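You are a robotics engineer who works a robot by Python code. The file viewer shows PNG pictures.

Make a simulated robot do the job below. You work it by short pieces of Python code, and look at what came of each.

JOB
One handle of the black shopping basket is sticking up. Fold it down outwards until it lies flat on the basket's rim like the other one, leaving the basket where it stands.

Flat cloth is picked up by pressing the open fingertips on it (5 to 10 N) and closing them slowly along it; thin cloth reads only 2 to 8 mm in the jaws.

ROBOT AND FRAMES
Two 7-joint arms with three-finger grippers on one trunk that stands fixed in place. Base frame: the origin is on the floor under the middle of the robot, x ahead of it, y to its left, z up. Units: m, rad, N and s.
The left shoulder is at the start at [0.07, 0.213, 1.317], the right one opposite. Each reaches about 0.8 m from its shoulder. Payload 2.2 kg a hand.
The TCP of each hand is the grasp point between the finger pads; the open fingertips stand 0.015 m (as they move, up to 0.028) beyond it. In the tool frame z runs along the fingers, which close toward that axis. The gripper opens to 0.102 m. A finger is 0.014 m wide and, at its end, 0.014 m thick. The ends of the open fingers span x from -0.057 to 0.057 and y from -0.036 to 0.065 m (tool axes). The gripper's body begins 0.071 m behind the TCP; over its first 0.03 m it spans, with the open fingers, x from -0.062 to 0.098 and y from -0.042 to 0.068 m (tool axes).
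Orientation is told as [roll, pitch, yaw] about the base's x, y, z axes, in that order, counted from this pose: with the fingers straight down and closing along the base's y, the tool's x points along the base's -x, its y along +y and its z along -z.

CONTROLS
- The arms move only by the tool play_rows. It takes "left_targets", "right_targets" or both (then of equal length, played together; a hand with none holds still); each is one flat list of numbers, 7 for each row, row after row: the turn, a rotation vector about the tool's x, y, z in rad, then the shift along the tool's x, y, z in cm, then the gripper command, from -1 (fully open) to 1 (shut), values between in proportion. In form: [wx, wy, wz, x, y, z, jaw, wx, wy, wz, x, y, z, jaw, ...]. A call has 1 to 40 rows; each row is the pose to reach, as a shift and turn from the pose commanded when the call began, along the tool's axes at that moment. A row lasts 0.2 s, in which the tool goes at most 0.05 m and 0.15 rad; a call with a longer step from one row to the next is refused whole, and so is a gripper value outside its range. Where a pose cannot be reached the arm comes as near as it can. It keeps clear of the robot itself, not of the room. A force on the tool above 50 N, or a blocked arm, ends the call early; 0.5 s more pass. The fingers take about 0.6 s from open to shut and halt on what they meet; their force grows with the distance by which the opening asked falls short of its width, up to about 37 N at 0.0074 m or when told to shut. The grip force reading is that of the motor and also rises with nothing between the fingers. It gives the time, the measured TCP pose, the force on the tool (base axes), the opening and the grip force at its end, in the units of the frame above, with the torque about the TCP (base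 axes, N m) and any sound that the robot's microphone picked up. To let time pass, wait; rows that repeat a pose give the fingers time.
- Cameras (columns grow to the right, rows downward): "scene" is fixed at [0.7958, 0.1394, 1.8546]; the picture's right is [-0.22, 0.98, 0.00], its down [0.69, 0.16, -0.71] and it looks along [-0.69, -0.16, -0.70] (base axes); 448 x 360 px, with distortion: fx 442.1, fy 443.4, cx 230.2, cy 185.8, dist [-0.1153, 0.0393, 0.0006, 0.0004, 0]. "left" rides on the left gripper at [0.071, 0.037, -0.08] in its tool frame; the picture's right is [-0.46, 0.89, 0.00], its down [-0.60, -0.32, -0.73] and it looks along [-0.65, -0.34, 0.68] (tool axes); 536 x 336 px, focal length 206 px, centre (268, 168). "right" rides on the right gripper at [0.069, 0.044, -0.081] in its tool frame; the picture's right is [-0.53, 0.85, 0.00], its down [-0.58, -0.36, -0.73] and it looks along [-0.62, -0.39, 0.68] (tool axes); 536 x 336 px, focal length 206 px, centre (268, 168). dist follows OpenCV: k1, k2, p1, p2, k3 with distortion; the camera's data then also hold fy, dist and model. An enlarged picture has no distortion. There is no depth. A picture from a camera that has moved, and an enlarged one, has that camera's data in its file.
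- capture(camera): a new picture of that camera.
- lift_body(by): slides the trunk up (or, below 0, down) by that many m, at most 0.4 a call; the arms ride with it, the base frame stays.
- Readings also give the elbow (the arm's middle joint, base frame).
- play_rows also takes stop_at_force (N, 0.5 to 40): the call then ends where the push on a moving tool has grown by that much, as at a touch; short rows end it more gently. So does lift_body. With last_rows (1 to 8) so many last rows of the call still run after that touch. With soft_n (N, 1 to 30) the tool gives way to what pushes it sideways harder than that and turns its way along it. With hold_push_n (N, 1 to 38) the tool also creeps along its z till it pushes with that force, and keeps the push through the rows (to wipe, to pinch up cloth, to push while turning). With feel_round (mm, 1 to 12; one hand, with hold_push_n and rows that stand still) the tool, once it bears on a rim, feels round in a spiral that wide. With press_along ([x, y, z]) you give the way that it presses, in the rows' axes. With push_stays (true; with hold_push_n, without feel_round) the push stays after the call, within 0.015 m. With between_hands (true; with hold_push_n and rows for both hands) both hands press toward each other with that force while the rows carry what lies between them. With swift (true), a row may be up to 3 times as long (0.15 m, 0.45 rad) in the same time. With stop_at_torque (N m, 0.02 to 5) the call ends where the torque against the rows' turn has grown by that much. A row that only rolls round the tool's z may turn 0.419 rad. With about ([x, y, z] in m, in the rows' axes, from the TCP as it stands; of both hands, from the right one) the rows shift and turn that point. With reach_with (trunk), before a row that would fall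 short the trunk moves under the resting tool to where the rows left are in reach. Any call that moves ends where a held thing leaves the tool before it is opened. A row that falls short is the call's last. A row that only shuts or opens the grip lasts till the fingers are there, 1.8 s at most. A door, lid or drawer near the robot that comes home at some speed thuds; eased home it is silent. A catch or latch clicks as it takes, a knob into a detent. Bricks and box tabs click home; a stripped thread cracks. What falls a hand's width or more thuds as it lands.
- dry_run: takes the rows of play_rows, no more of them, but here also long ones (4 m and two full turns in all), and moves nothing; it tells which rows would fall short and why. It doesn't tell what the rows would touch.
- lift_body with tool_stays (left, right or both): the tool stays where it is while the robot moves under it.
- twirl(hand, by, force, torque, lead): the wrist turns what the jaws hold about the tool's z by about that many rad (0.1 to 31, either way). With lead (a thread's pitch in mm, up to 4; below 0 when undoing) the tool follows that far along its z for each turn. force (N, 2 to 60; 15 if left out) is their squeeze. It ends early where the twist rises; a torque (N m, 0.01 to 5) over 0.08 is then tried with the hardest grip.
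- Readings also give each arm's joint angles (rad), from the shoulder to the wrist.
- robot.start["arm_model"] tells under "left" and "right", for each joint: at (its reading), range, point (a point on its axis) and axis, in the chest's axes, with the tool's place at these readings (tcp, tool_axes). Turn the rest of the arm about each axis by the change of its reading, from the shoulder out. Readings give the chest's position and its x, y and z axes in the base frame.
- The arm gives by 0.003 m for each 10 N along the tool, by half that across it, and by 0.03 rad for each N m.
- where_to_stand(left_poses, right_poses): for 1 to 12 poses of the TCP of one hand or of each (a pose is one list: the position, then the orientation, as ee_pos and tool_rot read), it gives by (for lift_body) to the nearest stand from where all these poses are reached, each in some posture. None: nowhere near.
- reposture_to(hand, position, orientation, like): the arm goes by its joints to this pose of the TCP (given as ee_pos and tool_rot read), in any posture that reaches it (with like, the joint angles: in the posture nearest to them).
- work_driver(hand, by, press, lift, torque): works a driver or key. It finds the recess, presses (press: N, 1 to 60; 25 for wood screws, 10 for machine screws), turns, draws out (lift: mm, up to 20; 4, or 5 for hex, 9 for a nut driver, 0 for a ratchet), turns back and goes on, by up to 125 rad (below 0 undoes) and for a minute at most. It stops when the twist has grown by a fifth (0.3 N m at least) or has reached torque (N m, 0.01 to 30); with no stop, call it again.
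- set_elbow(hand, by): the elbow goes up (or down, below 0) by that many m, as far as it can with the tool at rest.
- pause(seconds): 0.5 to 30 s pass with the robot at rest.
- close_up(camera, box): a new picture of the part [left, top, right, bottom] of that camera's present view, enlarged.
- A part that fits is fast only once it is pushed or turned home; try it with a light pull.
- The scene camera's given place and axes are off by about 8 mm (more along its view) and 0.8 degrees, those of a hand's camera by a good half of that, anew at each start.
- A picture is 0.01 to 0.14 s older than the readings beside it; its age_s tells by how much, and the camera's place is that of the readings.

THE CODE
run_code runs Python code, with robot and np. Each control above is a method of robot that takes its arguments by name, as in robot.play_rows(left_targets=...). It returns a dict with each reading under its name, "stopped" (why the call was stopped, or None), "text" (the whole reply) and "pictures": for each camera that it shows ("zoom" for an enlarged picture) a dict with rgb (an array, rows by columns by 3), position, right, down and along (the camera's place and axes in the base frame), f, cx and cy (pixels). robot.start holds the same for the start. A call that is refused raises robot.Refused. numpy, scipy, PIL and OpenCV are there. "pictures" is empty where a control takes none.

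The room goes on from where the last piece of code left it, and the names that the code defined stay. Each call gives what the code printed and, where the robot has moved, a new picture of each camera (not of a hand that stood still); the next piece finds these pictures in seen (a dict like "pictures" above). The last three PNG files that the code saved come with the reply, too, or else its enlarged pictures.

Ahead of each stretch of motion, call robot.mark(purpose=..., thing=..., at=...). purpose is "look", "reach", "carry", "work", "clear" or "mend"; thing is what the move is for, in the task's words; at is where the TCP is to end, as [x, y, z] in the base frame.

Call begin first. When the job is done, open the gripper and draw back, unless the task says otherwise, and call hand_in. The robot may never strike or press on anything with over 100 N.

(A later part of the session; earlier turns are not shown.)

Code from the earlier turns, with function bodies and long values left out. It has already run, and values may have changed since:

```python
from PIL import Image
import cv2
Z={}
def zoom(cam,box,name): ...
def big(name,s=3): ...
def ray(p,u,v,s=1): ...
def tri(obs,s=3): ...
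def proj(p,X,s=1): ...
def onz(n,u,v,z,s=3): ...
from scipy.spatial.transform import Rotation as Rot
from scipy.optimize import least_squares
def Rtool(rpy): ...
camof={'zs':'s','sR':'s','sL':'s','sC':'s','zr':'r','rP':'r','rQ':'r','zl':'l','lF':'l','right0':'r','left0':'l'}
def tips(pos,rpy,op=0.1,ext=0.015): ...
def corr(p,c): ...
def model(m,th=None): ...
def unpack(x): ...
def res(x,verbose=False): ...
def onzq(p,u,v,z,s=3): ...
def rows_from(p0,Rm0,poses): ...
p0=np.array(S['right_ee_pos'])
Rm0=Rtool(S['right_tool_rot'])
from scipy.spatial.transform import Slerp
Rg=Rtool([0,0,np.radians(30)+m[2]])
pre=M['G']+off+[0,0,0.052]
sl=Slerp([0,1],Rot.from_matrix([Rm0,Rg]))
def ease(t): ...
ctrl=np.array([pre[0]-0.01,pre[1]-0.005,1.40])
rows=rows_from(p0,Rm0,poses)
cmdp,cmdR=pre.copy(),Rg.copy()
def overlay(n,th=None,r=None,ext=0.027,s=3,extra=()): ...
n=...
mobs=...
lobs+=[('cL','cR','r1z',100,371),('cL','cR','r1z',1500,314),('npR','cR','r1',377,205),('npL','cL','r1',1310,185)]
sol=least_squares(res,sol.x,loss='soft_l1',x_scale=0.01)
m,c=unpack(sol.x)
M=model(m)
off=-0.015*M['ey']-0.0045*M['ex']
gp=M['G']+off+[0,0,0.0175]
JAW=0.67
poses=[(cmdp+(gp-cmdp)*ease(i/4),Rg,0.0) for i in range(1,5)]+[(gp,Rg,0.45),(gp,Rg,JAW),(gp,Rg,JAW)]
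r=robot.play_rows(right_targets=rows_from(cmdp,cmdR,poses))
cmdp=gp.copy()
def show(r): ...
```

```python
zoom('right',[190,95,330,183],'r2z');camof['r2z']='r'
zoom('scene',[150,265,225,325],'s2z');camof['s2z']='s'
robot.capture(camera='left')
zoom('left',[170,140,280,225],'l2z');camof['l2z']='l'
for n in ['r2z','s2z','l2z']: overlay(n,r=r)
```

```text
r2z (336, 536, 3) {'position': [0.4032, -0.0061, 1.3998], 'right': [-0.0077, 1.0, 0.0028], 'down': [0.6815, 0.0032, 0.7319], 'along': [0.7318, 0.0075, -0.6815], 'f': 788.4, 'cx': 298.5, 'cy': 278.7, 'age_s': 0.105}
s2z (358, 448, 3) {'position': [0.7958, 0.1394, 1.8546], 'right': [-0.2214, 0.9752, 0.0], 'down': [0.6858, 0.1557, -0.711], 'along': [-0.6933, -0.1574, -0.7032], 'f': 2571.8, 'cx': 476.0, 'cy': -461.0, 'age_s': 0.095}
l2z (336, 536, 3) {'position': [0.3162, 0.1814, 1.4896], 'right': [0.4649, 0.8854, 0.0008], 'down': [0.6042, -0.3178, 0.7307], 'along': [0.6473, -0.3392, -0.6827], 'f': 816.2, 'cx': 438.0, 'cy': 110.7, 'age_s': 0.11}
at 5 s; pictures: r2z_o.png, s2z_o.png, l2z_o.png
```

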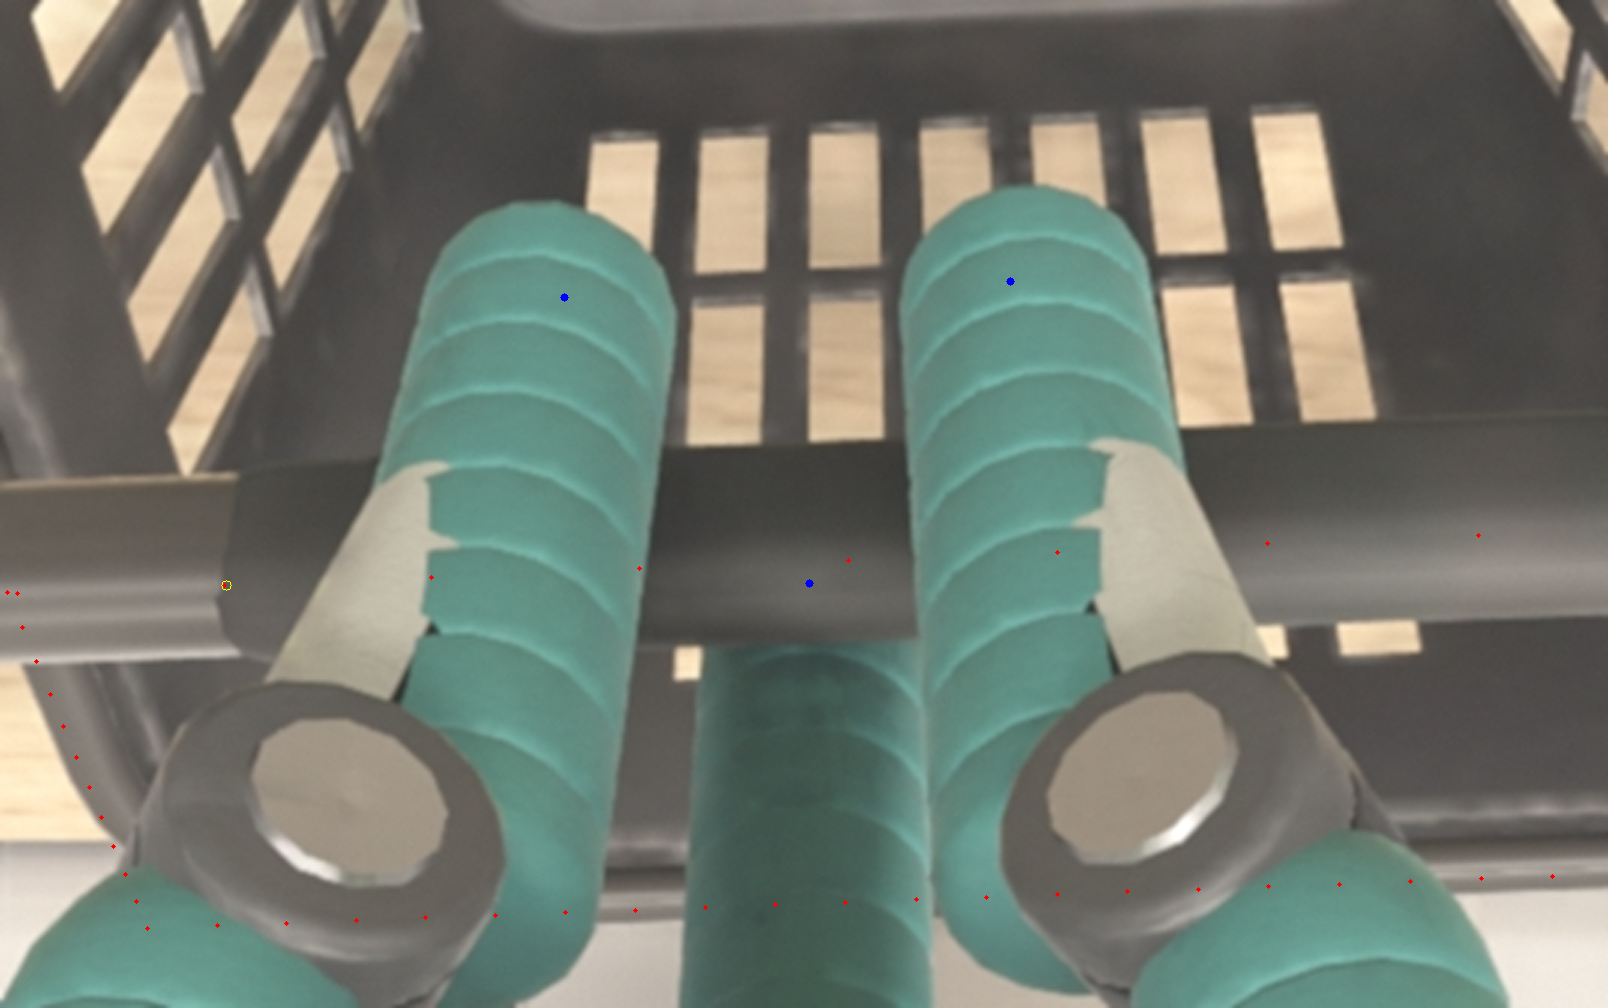

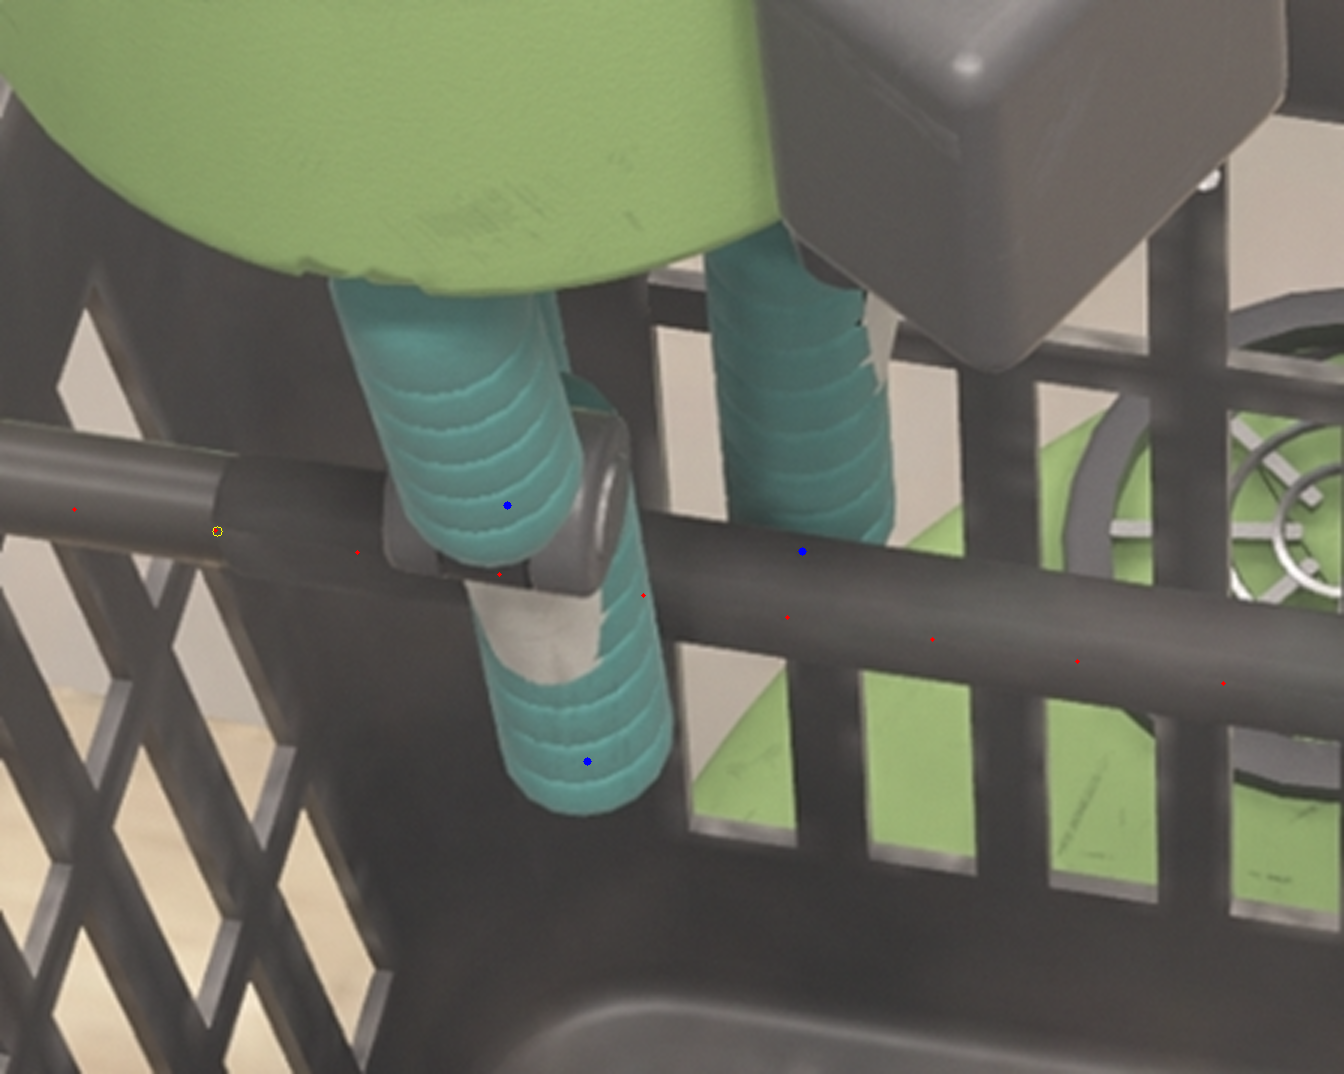

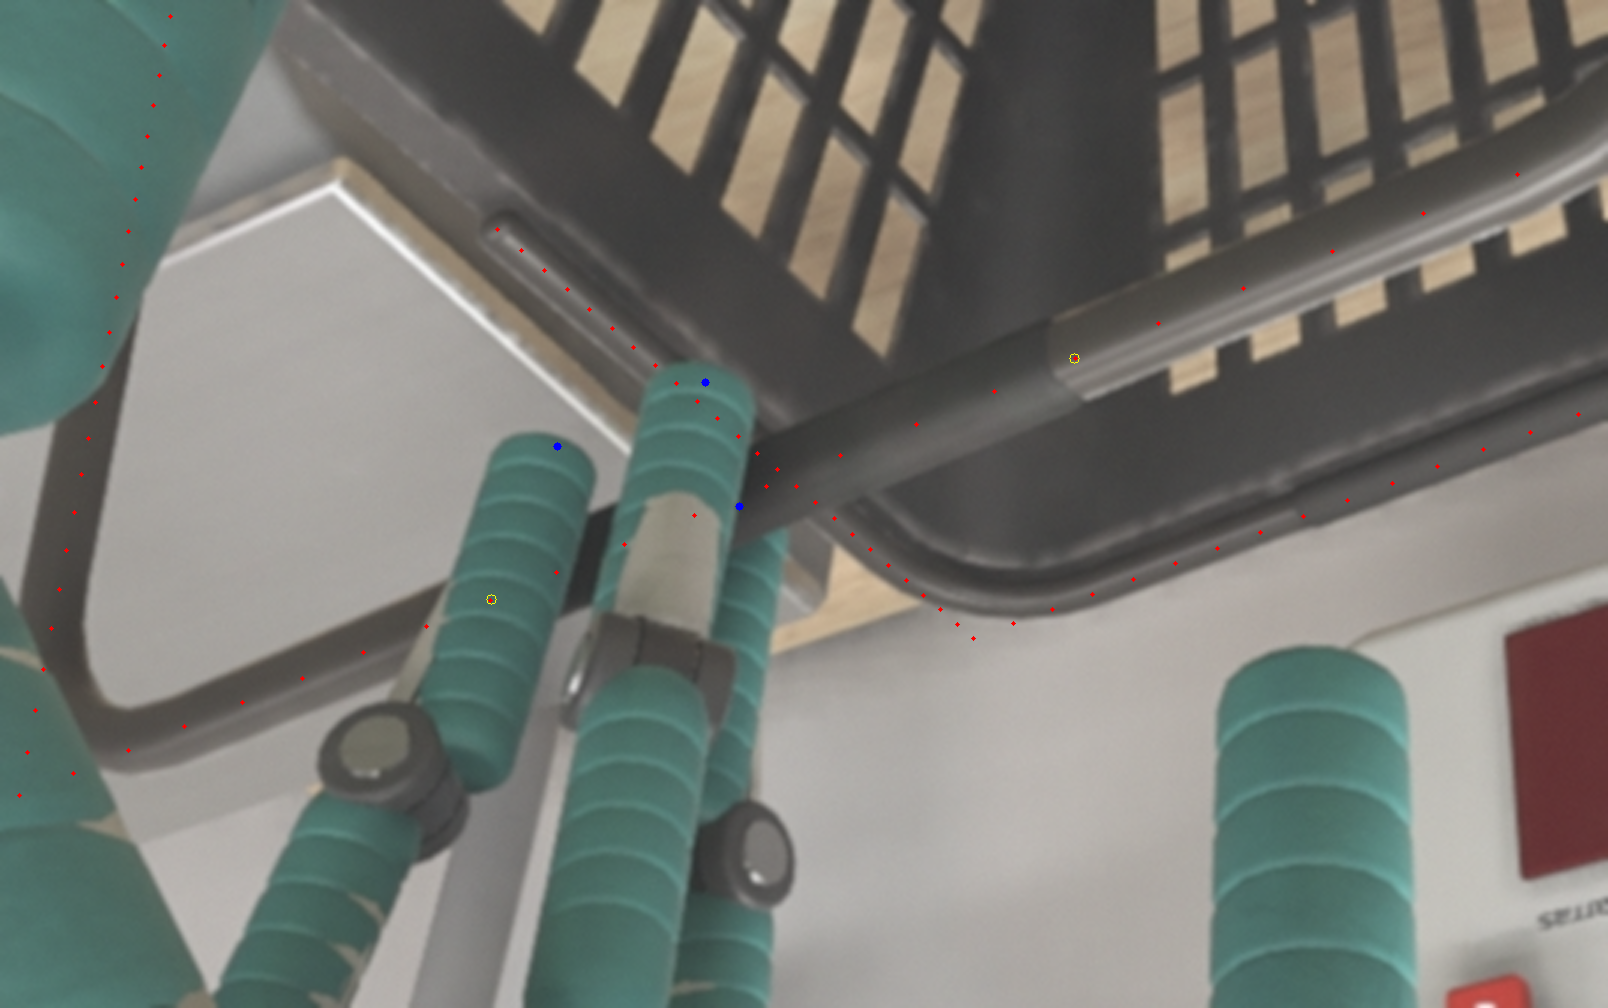

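```python
JAW=0.755
r=robot.play_rows(right_targets=[0,0,0,0,0,0,JAW]);show(r)
```

```text
time_s: 5.6
right_ee_pos: [0.4851, -0.0044, 1.3189]
right_tool_rot: [0.001, -0.003, 0.572]
right_ft_force: [0.3, -0.3, 1.2]
right_mean force: [0.22, -0.44, -0.14]
right_moment: [-0.02, 0.04, 0.05]
right_grip_width: 0.013
right_grasp_force: 13.1
right_joint angles: [2.093, 0.154, -1.648, 1.197, -1.087, 1.759, -2.642]
right_elbow: [0.3331, -0.2326, 1.4676]
right joints allow a turn about the tool's z of: [6.109, -0.349]
trunk travel left (down, up): [-0.854, 0.086]
chest position: [0.0, -0.0003, 1.3167]
chest axes: [[1.0, 0.0, 0.0], [0.0, 1.0, 0.0], [0.0, 0.0, 1.0]]
at 6 s; pictures: scene
```

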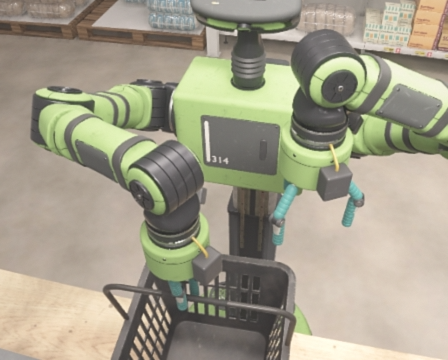

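```python
zoom('scene',[90,230,310,360],'s3');camof['s3']='s'
def shift(a,b,box):
    l,t,rr,bb=box
    A=cv2.cvtColor(np.array(Z[a]['rgb']).astype(np.uint8),cv2.COLOR_RGB2GRAY).astype(np.float32)
    B=cv2.cvtColor(np.array(Z[b]['rgb']).astype(np.uint8),cv2.COLOR_RGB2GRAY).astype(np.float32)
    W=np.array([[1,0,l],[0,1,t]],np.float32)
    try:
        cc,W=cv2.findTransformECC(A[t:bb,l:rr],B,W,cv2.MOTION_TRANSLATION)
        return round(cc,3),(W[:,2]-[l,t]).round(2)
    except Exception as e: return 'fail'
print('corner',shift('zs','s3',(385,110,425,190)),'far pivot',shift('zs','s3',(25,300,120,350)),'handle',shift('zs','s3',(20,160,70,200)))
robot.capture(camera='right')
zoom('right',[190,95,330,183],'r3z');camof['r3z']='r'
overlay('r3z',th=np.radians(101.3),r=r)
```

```text
s3 (358, 448, 3) {'position': [0.7958, 0.1394, 1.8546], 'right': [-0.2214, 0.9752, 0.0], 'down': [0.6858, 0.1557, -0.711], 'along': [-0.6933, -0.1574, -0.7032], 'f': 877.3, 'cx': 286.3, 'cy': -31.3, 'age_s': 0.098}
corner (1.0, array([-0.01, -0.05])) far pivot (0.998, array([0.03, 0.01])) handle (0.992, array([ 0.21, -2.23]))
r3z (336, 536, 3) {'position': [0.4032, -0.0061, 1.3999], 'right': [-0.0088, 1.0, 0.0027], 'down': [0.6823, 0.004, 0.7311], 'along': [0.7311, 0.0083, -0.6823], 'f': 788.4, 'cx': 298.5, 'cy': 278.7, 'age_s': 0.108}
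at 6 s; pictures: s3.png, r3z.png, r3z_o.png
```

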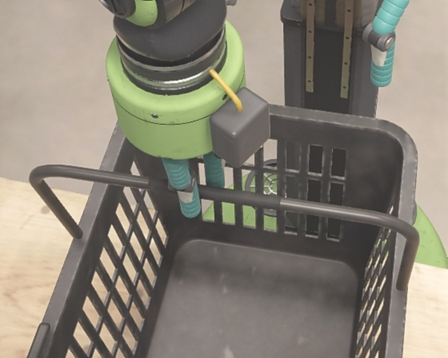

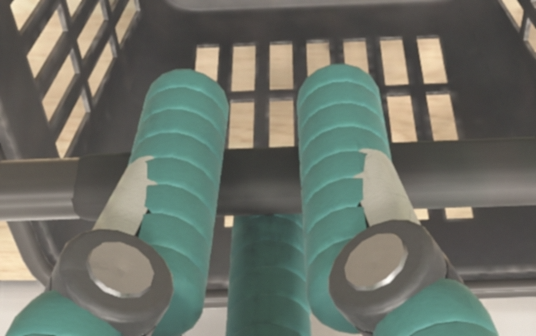

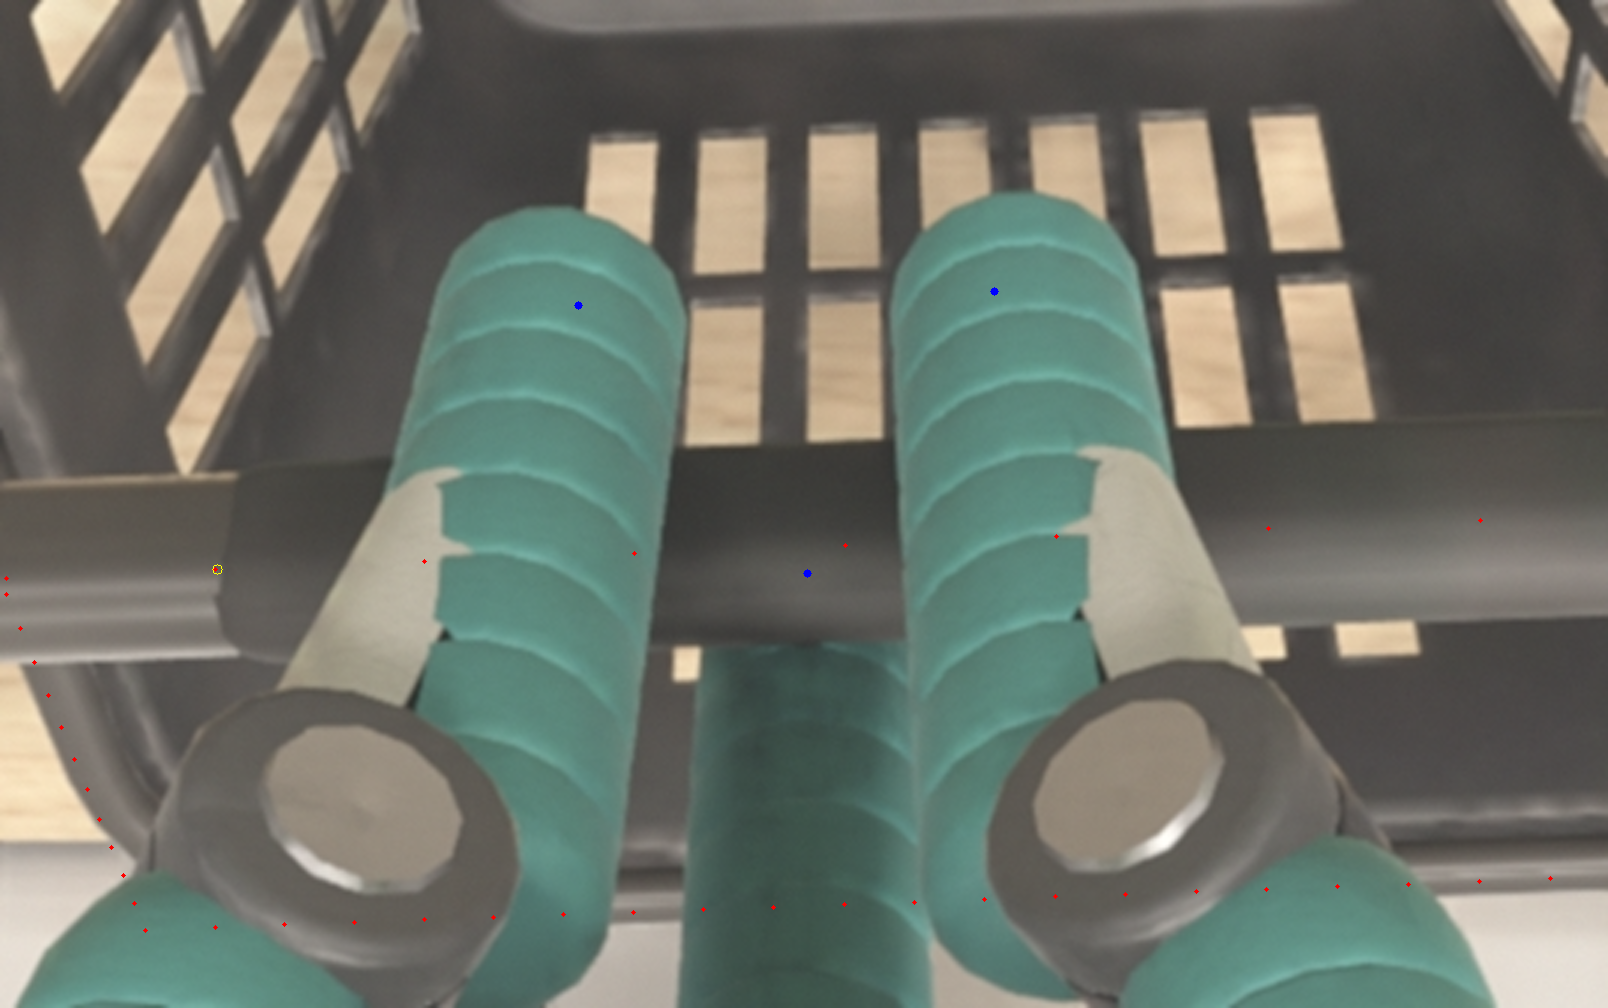

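```python
th0=np.radians(101.3)
offg=cmdp-model(m,th0)['G'];print(offg)
def tcp_at(t): return model(m,t)['G']+offg
th1=np.radians(55);n=11;poses=[]
for i in range(1,n+1):
    t=th0+(th1-th0)*ease(i/n)
    poses.append((tcp_at(t),Rg,0.755 if t>np.radians(80) else 0.69))
JAW=0.69
robot.mark(purpose='work',thing='fold the upright handle down outwards onto the rim',at=[float(v) for v in tcp_at(0)])
r=robot.play_rows(right_targets=rows_from(cmdp,cmdR,poses));cmdp=poses[-1][0].copy();show(r);print(cmdp)
zoom('scene',[90,230,310,360],'s4');camof['s4']='s'
print('corner',shift('zs','s4',(385,110,425,190)),'far pivot',shift('zs','s4',(25,300,120,350)))
zoom('right',[190,95,330,183],'r4z');camof['r4z']='r'
overlay('s4',th=th1,r=r);overlay('r4z',th=th1,r=r)
```

```text
[-0.0021612  -0.01514117  0.01719042]
time_s: 8.3
right_ee_pos: [0.3595, -0.0111, 1.2925]
right_tool_rot: [-0.002, -0.002, 0.575]
right_ft_force: [-0.1, 0.6, 0.2]
right_moment: [-0.01, -0.09, 0.04]
right_grip_width: 0.0148
right_grasp_force: 5.2
right_joint angles: [2.182, 0.34, -1.607, 1.831, -0.972, 1.588, -2.229]
right_elbow: [0.311, -0.2869, 1.4832]
right joints allow a turn about the tool's z of: [6.109, -0.873]
trunk travel left (down, up): [-0.854, 0.086]
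chest position: [-0.0001, -0.0001, 1.3168]
chest axes: [[1.0, 0.0, 0.0], [0.0, 1.0, -0.0001], [0.0, 0.0001, 1.0]]
[ 0.35846276 -0.01156103  1.29244542]
s4 (358, 448, 3) {'position': [0.7958, 0.1394, 1.8546], 'right': [-0.2214, 0.9752, 0.0], 'down': [0.6858, 0.1557, -0.711], 'along': [-0.6933, -0.1574, -0.7032], 'f': 877.3, 'cx': 286.3, 'cy': -31.3, 'age_s': 0.094}
corner (0.767, array([0.31, 1.4 ])) far pivot (0.997, array([-0.  , -0.05]))
r4z (336, 536, 3) {'position': [0.2762, -0.0131, 1.3735], 'right': [-0.0118, 0.9999, -0.0019], 'down': [0.6801, 0.0094, 0.7331], 'along': [0.733, 0.0074, -0.6802], 'f': 788.4, 'cx': 298.5, 'cy': 278.7, 'age_s': 0.104}
at 8 s; pictures: scene, right, r4z.png, s4_o.png, r4z_o.png
```

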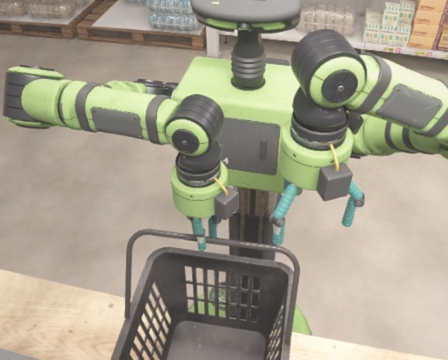

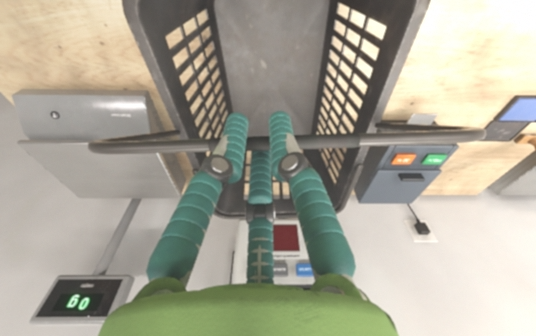

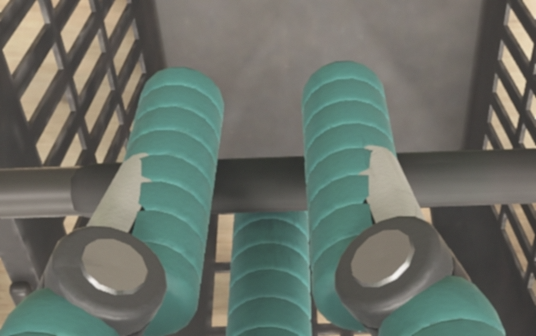

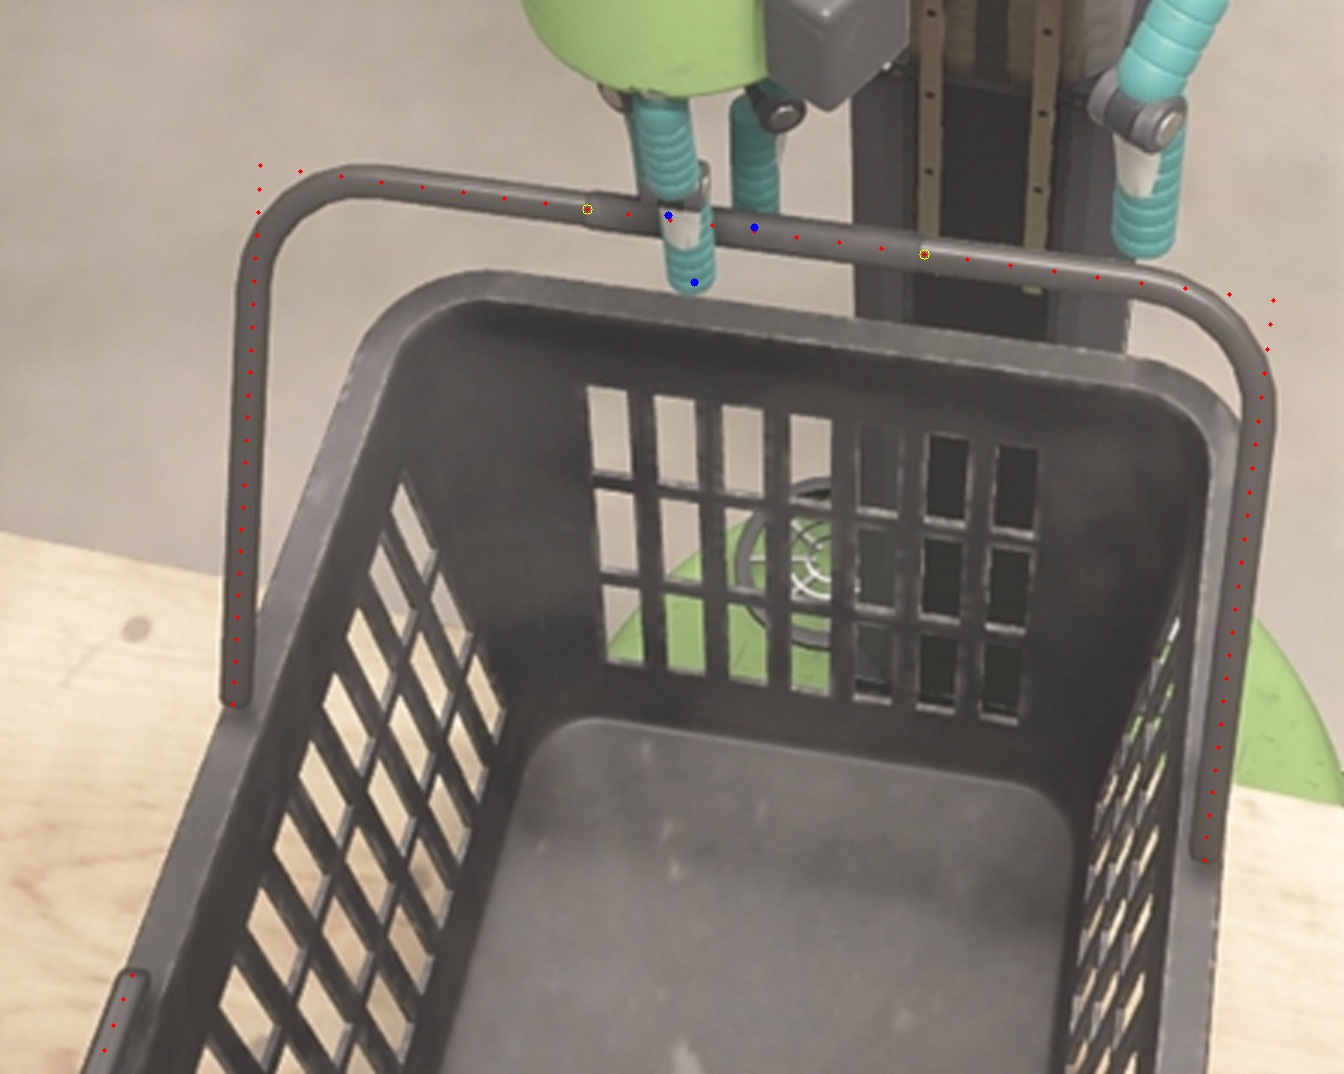

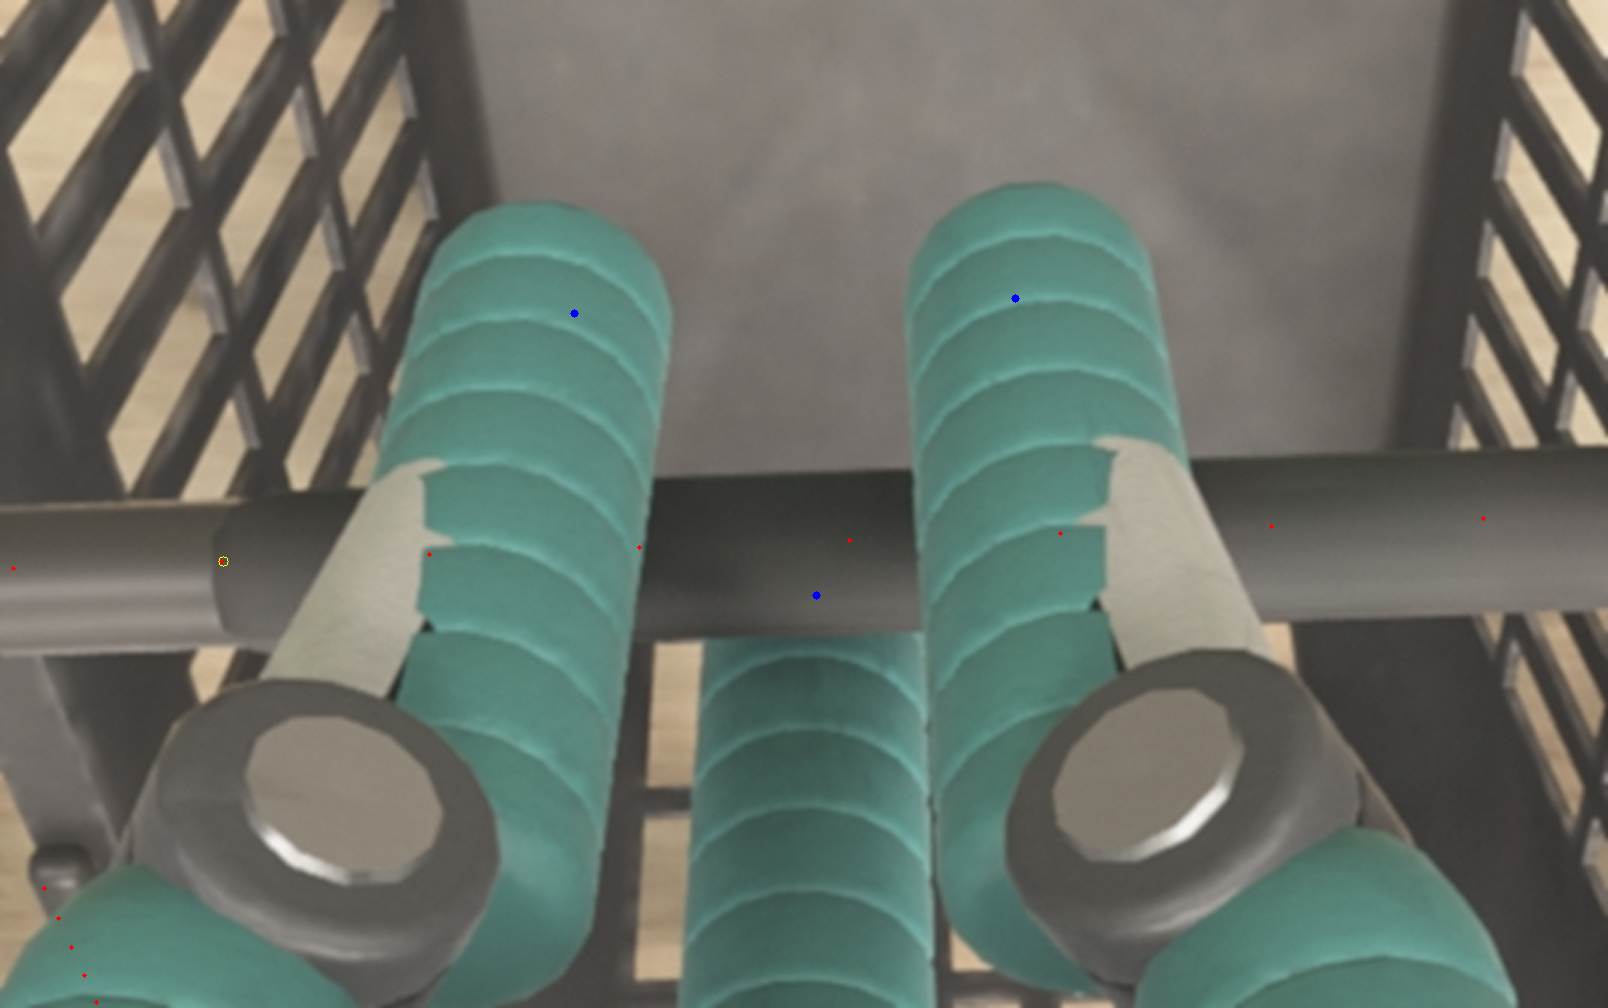

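```python
th2=np.radians(6);n=11
poses=[(tcp_at(th1+(th2-th1)*ease(i/n)),Rg,JAW) for i in range(1,n+1)]
rows=rows_from(cmdp,cmdR,poses)
d=robot.dry_run(right_targets=rows)['text'];print(d)
assert 'every row is in reach' in d
r=robot.play_rows(right_targets=rows);cmdp=poses[-1][0].copy();show(r);print(cmdp)
zoom('scene',[90,230,310,360],'s5');camof['s5']='s'
print('far pivot',shift('zs','s5',(25,300,120,350)),'left wall',shift('zs','s5',(350,300,400,350)))
zoom('right',[190,95,330,183],'r5z');camof['r5z']='r'
robot.capture(camera='left');zoom('left',[90,0,350,220],'l5');camof['l5']='l'
overlay('s5',th=th2,r=r);overlay('r5z',th=th2,r=r);overlay('l5',th=th2,r=r)
```

```text
every row is in reach
time_s: 11.0
right_ee_pos: [0.2887, -0.0155, 1.1743]
right_tool_rot: [-0.003, -0.005, 0.572]
right_ft_force: [-1.8, 1.2, 0.3]
right_moment: [-0.02, -0.04, 0.03]
right_grip_width: 0.0148
right_grasp_force: 8.5
right_joint angles: [2.089, 0.326, -1.749, 2.25, -1.183, 1.276, -1.894]
right_elbow: [0.3283, -0.2827, 1.46]
right joints allow a turn about the tool's z of: [5.061, -1.222]
trunk travel left (down, up): [-0.854, 0.086]
chest position: [-0.0005, -0.0003, 1.3168]
chest axes: [[1.0, 0.0, 0.0004], [0.0, 1.0, 0.0], [-0.0004, 0.0, 1.0]]
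[ 0.28915703 -0.01536423  1.17461061]
s5 (358, 448, 3) {'position': [0.7958, 0.1394, 1.8546], 'right': [-0.2214, 0.9752, 0.0], 'down': [0.6858, 0.1557, -0.711], 'along': [-0.6933, -0.1574, -0.7032], 'f': 877.3, 'cx': 286.3, 'cy': -31.3, 'age_s': 0.107}
far pivot (0.995, array([-1.21,  3.48])) left wall (0.976, array([-0.4 ,  3.47]))
r5z (336, 536, 3) {'position': [0.2051, -0.0171, 1.2551], 'right': [-0.0113, 0.9999, 0.0003], 'down': [0.6792, 0.0075, 0.7339], 'along': [0.7339, 0.0085, -0.6792], 'f': 788.4, 'cx': 298.5, 'cy': 278.7, 'age_s': 0.117}
l5 (336, 536, 3) {'position': [0.3167, 0.183, 1.4895], 'right': [0.4639, 0.8859, -0.0003], 'down': [0.6043, -0.3162, 0.7313], 'along': [0.6477, -0.3395, -0.682], 'f': 315.4, 'cx': 341.3, 'cy': 256.6, 'age_s': 0.089}
at 11 s; pictures: scene, right, s5_o.png, r5z_o.png, l5_o.png
```

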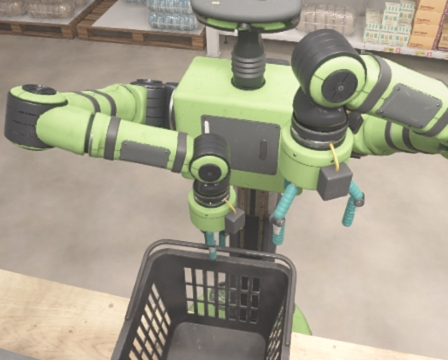

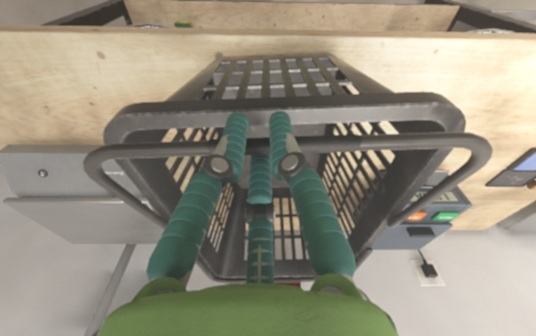

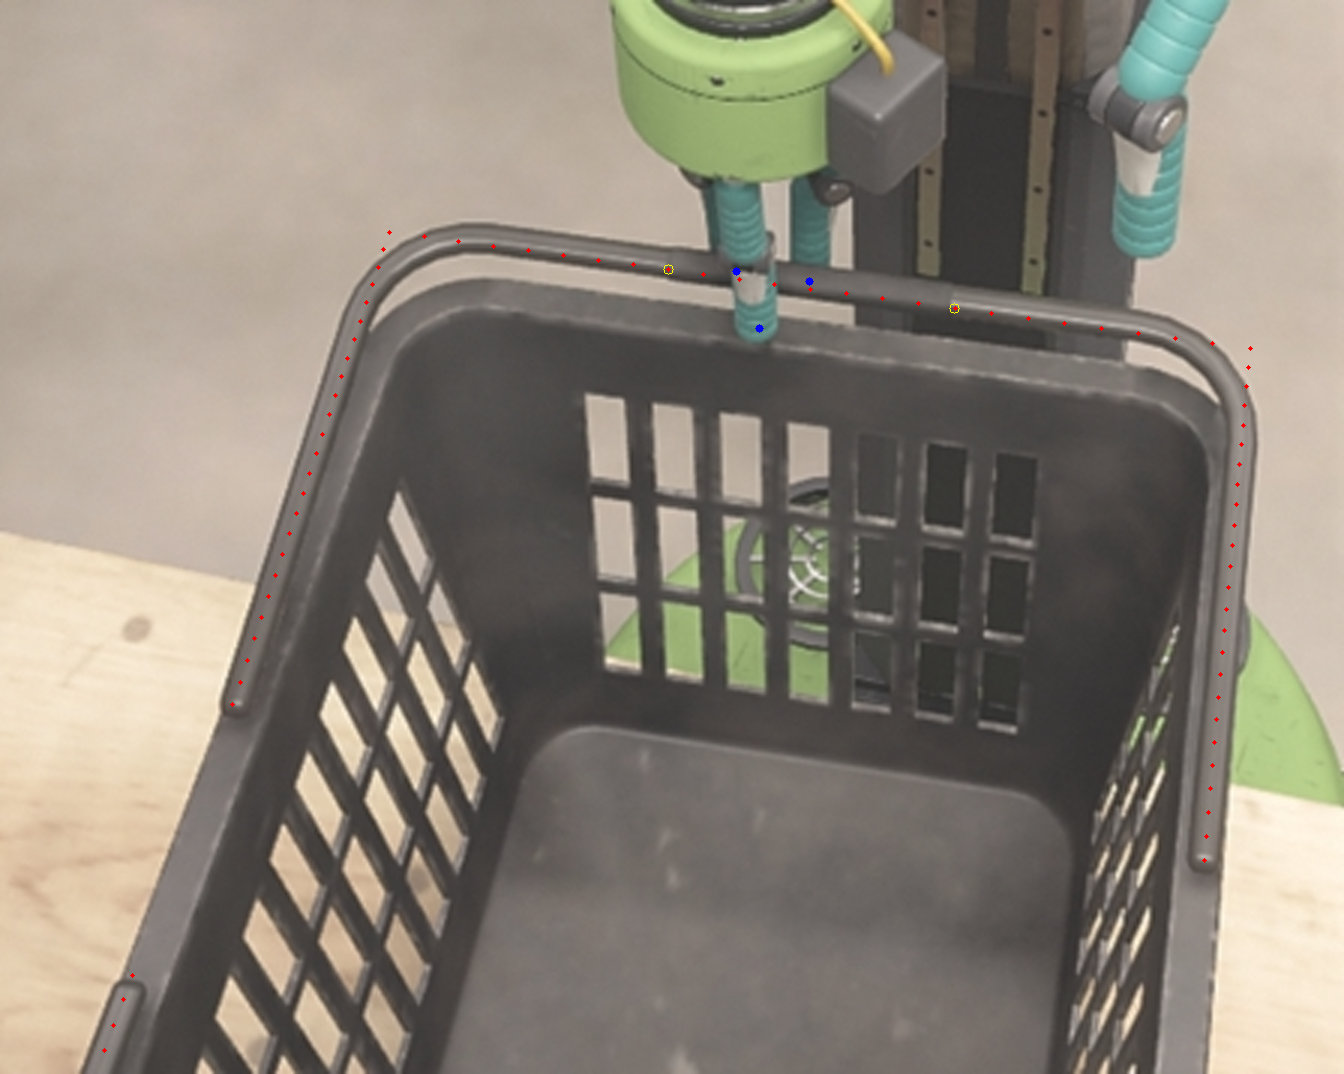

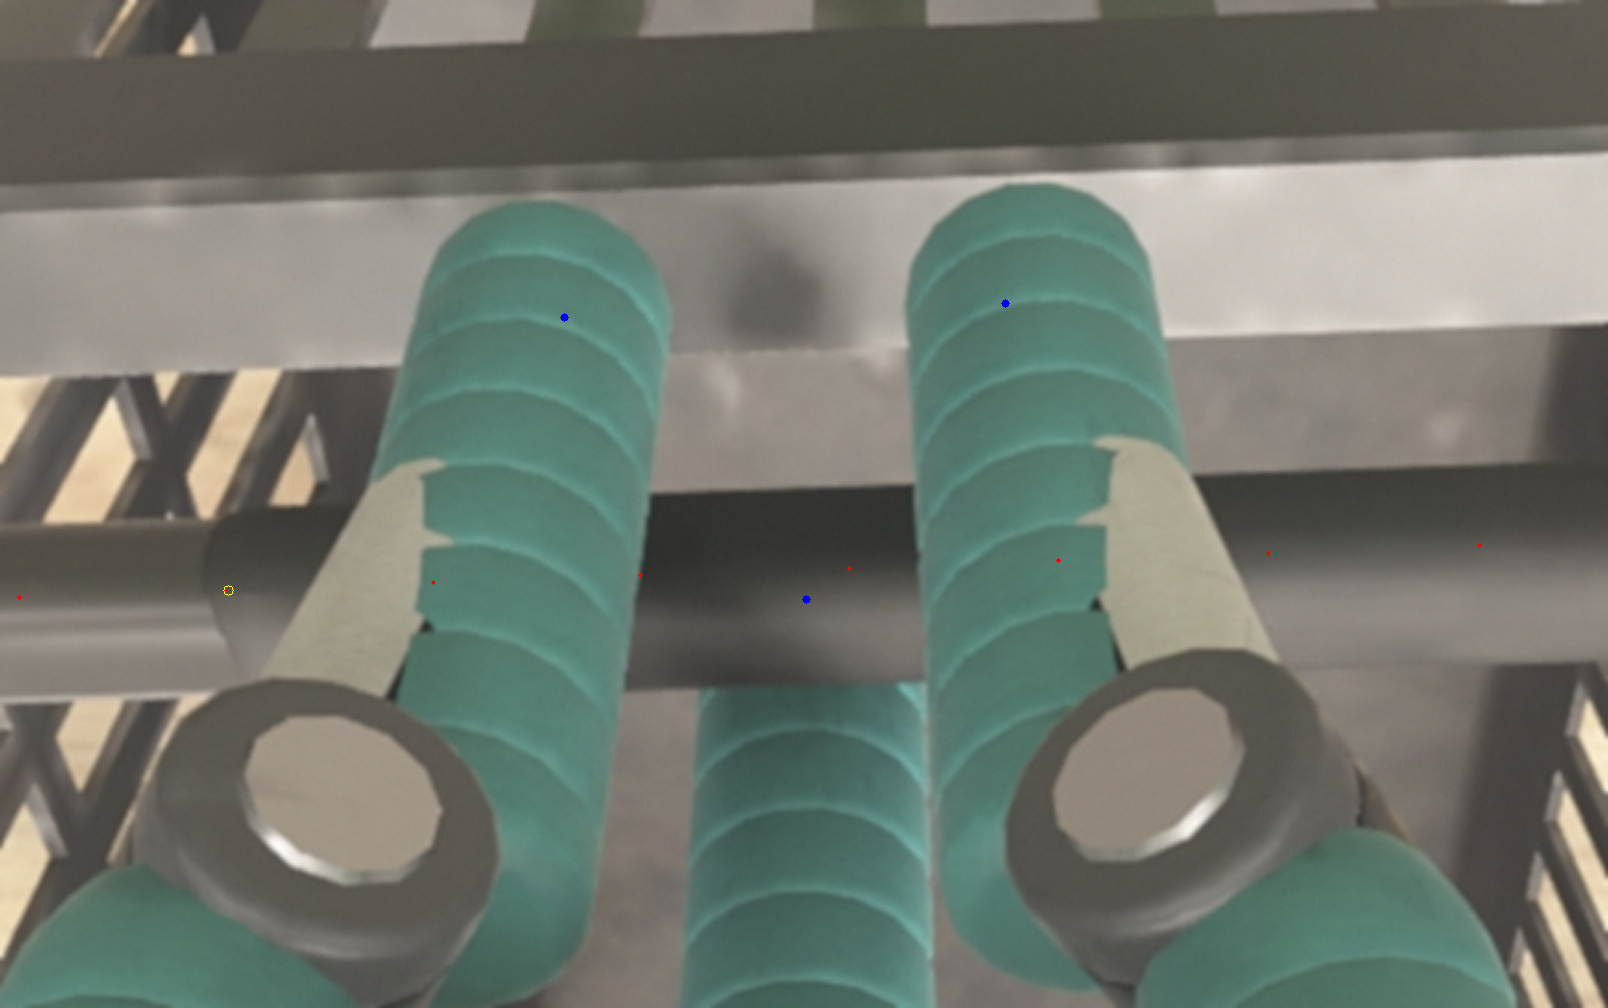

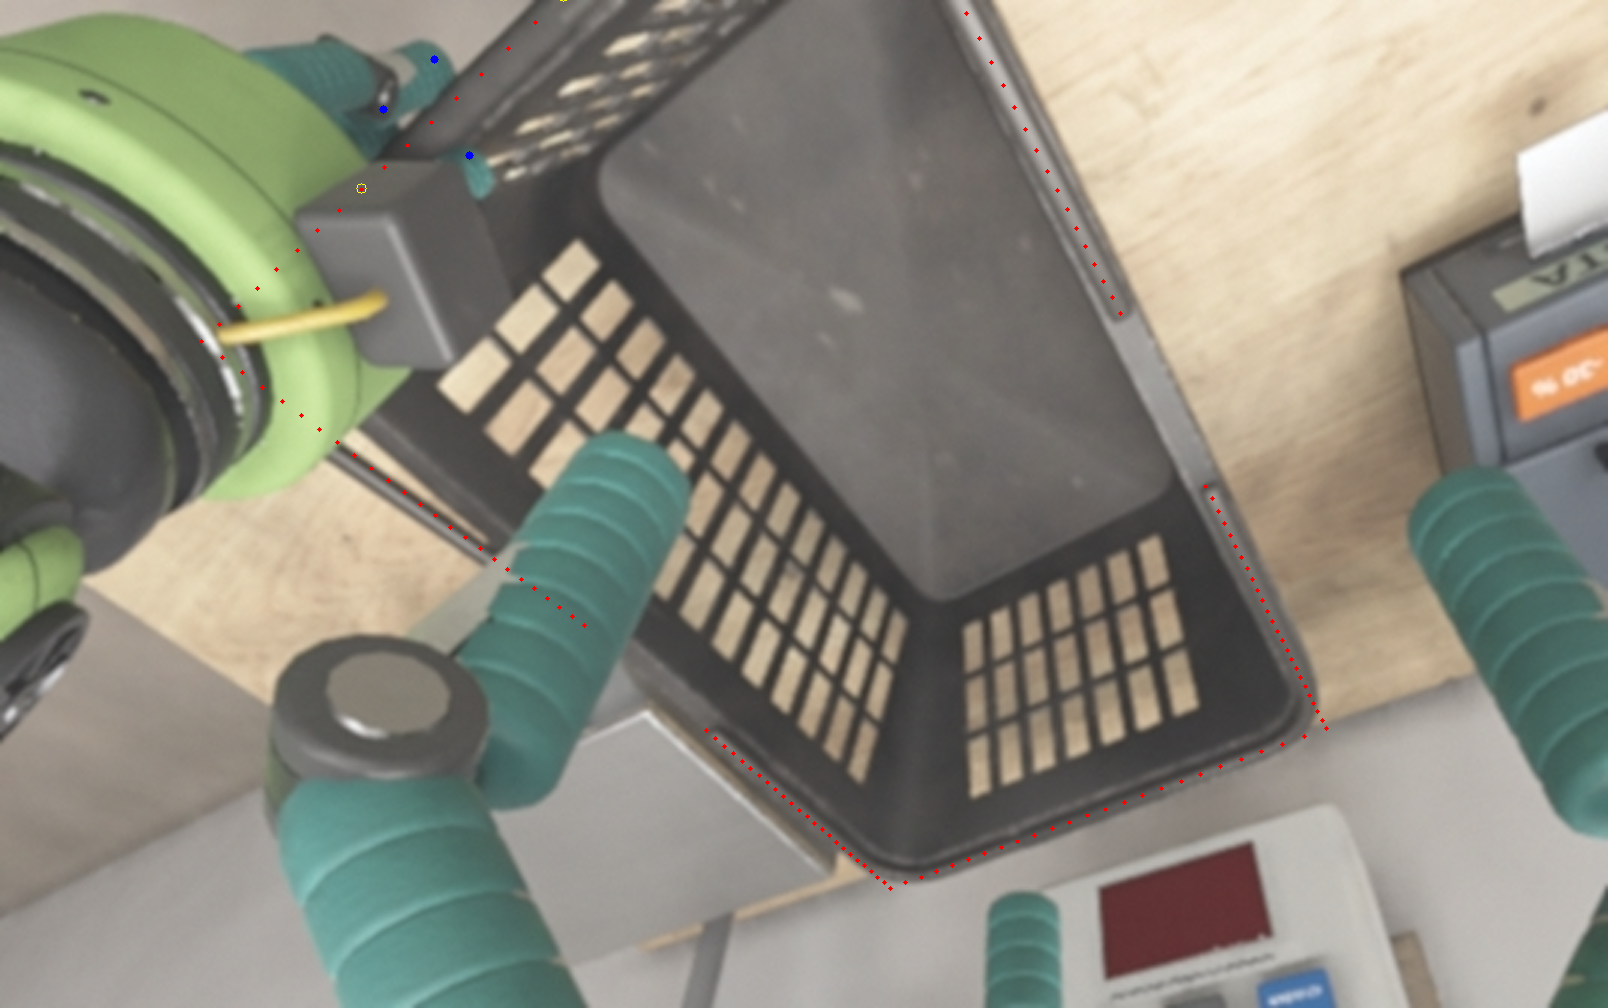

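```python
def line_tri(obs):
    A=[];b=[]
    for n,(u,v) in obs.items():
        o,d=ray(corr(Z[n],c[camof[n]]),u,v,3);nn=np.cross(d,M['ey']);nn/=np.linalg.norm(nn)
        A.append([nn@M['ex'],nn[2]]);b.append(nn@(o-M['N']))
    return np.linalg.lstsq(np.array(A),np.array(b),rcond=None)[0].round(4)
print('rim outer',line_tri({'r5z':(800,177),'s5':(900,334)}))
print('rim inner',line_tri({'r5z':(800,352),'s5':(900,367)}))
print('bar',line_tri({'r5z':(800,587),'s5':(900,292)}))
dd=np.array(r['right_ee_pos'])-M['N'];print('tcp',dd@M['ex'],dd[2])
```

```text
rim outer [-0.1715 -0.0116]
rim inner [-0.1583 -0.0115]
bar [-0.1652  0.0202]
tcp -0.1674388107746816 0.034115581217274205
at 11 s; pictures: none, as the robot has not moved
```

```python
dz=[4,8,12,15,17,19,20.5,22,23.5,25,26.5,28]
poses=[(cmdp+np.array([0,0,-z/1000])-M['ex']*0.0015*min(1,z/15),Rg,JAW) for z in dz]
robot.mark(purpose='work',thing='lay the handle flat on the basket rim',at=[float(v) for v in poses[-2][0]])
r=robot.play_rows(right_targets=rows_from(cmdp,cmdR,poses),stop_at_force=3.0);show(r)
zoom('scene',[90,230,310,360],'s6');camof['s6']='s'
print('far pivot',shift('zs','s6',(25,300,120,350)))
zoom('right',[190,95,330,183],'r6z');camof['r6z']='r'
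zoom('right',[340,110,510,240],'r6c');camof['r6c']='r'
for n in ['s6','r6z','r6c']: big(n)
```

```text
time_s: 13.1
right_ee_pos: [0.2872, -0.0165, 1.1569]
right_tool_rot: [-0.003, -0.005, 0.572]
right_ft_force: [-1.0, -0.4, 0.8]
right_moment: [0.03, -0.06, 0.02]
right_grip_width: 0.0148
right_grasp_force: 8.3
right_joint angles: [2.058, 0.312, -1.78, 2.269, -1.237, 1.248, -1.864]
right_elbow: [0.334, -0.2805, 1.4486]
right joints allow a turn about the tool's z of: [5.411, -1.222]
trunk travel left (down, up): [-0.855, 0.085]
chest position: [-0.0005, -0.0004, 1.3167]
chest axes: [[1.0, 0.0, 0.0004], [0.0, 1.0, 0.0001], [-0.0004, -0.0001, 1.0]]
stopped in row 8 (right hand): the force on the tool changed by as much as was asked; the commanded pose now lies on the row's line, as far along as the tool got
s6 (358, 448, 3) {'position': [0.7958, 0.1394, 1.8546], 'right': [-0.2214, 0.9752, 0.0], 'down': [0.6858, 0.1557, -0.711], 'along': [-0.6933, -0.1574, -0.7032], 'f': 877.3, 'cx': 286.3, 'cy': -31.3, 'age_s': 0.104}
far pivot (0.995, array([-1.24,  3.52]))
r6z (336, 536, 3) {'position': [0.2044, -0.0173, 1.2377], 'right': [-0.01, 0.9999, -0.0013], 'down': [0.679, 0.0078, 0.7341], 'along': [0.734, 0.0064, -0.6791], 'f': 788.4, 'cx': 298.5, 'cy': 278.7, 'age_s': 0.114}
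r6c (336, 536, 3) {'position': [0.2044, -0.0173, 1.2377], 'right': [-0.01, 0.9999, -0.0013], 'down': [0.679, 0.0078, 0.7341], 'along': [0.734, 0.0064, -0.6791], 'f': 533.7, 'cx': -137.8, 'cy': 149.9, 'age_s': 0.114}
at 13 s; pictures: scene, right, s6_b.png, r6z_b.png, r6c_b.png
```

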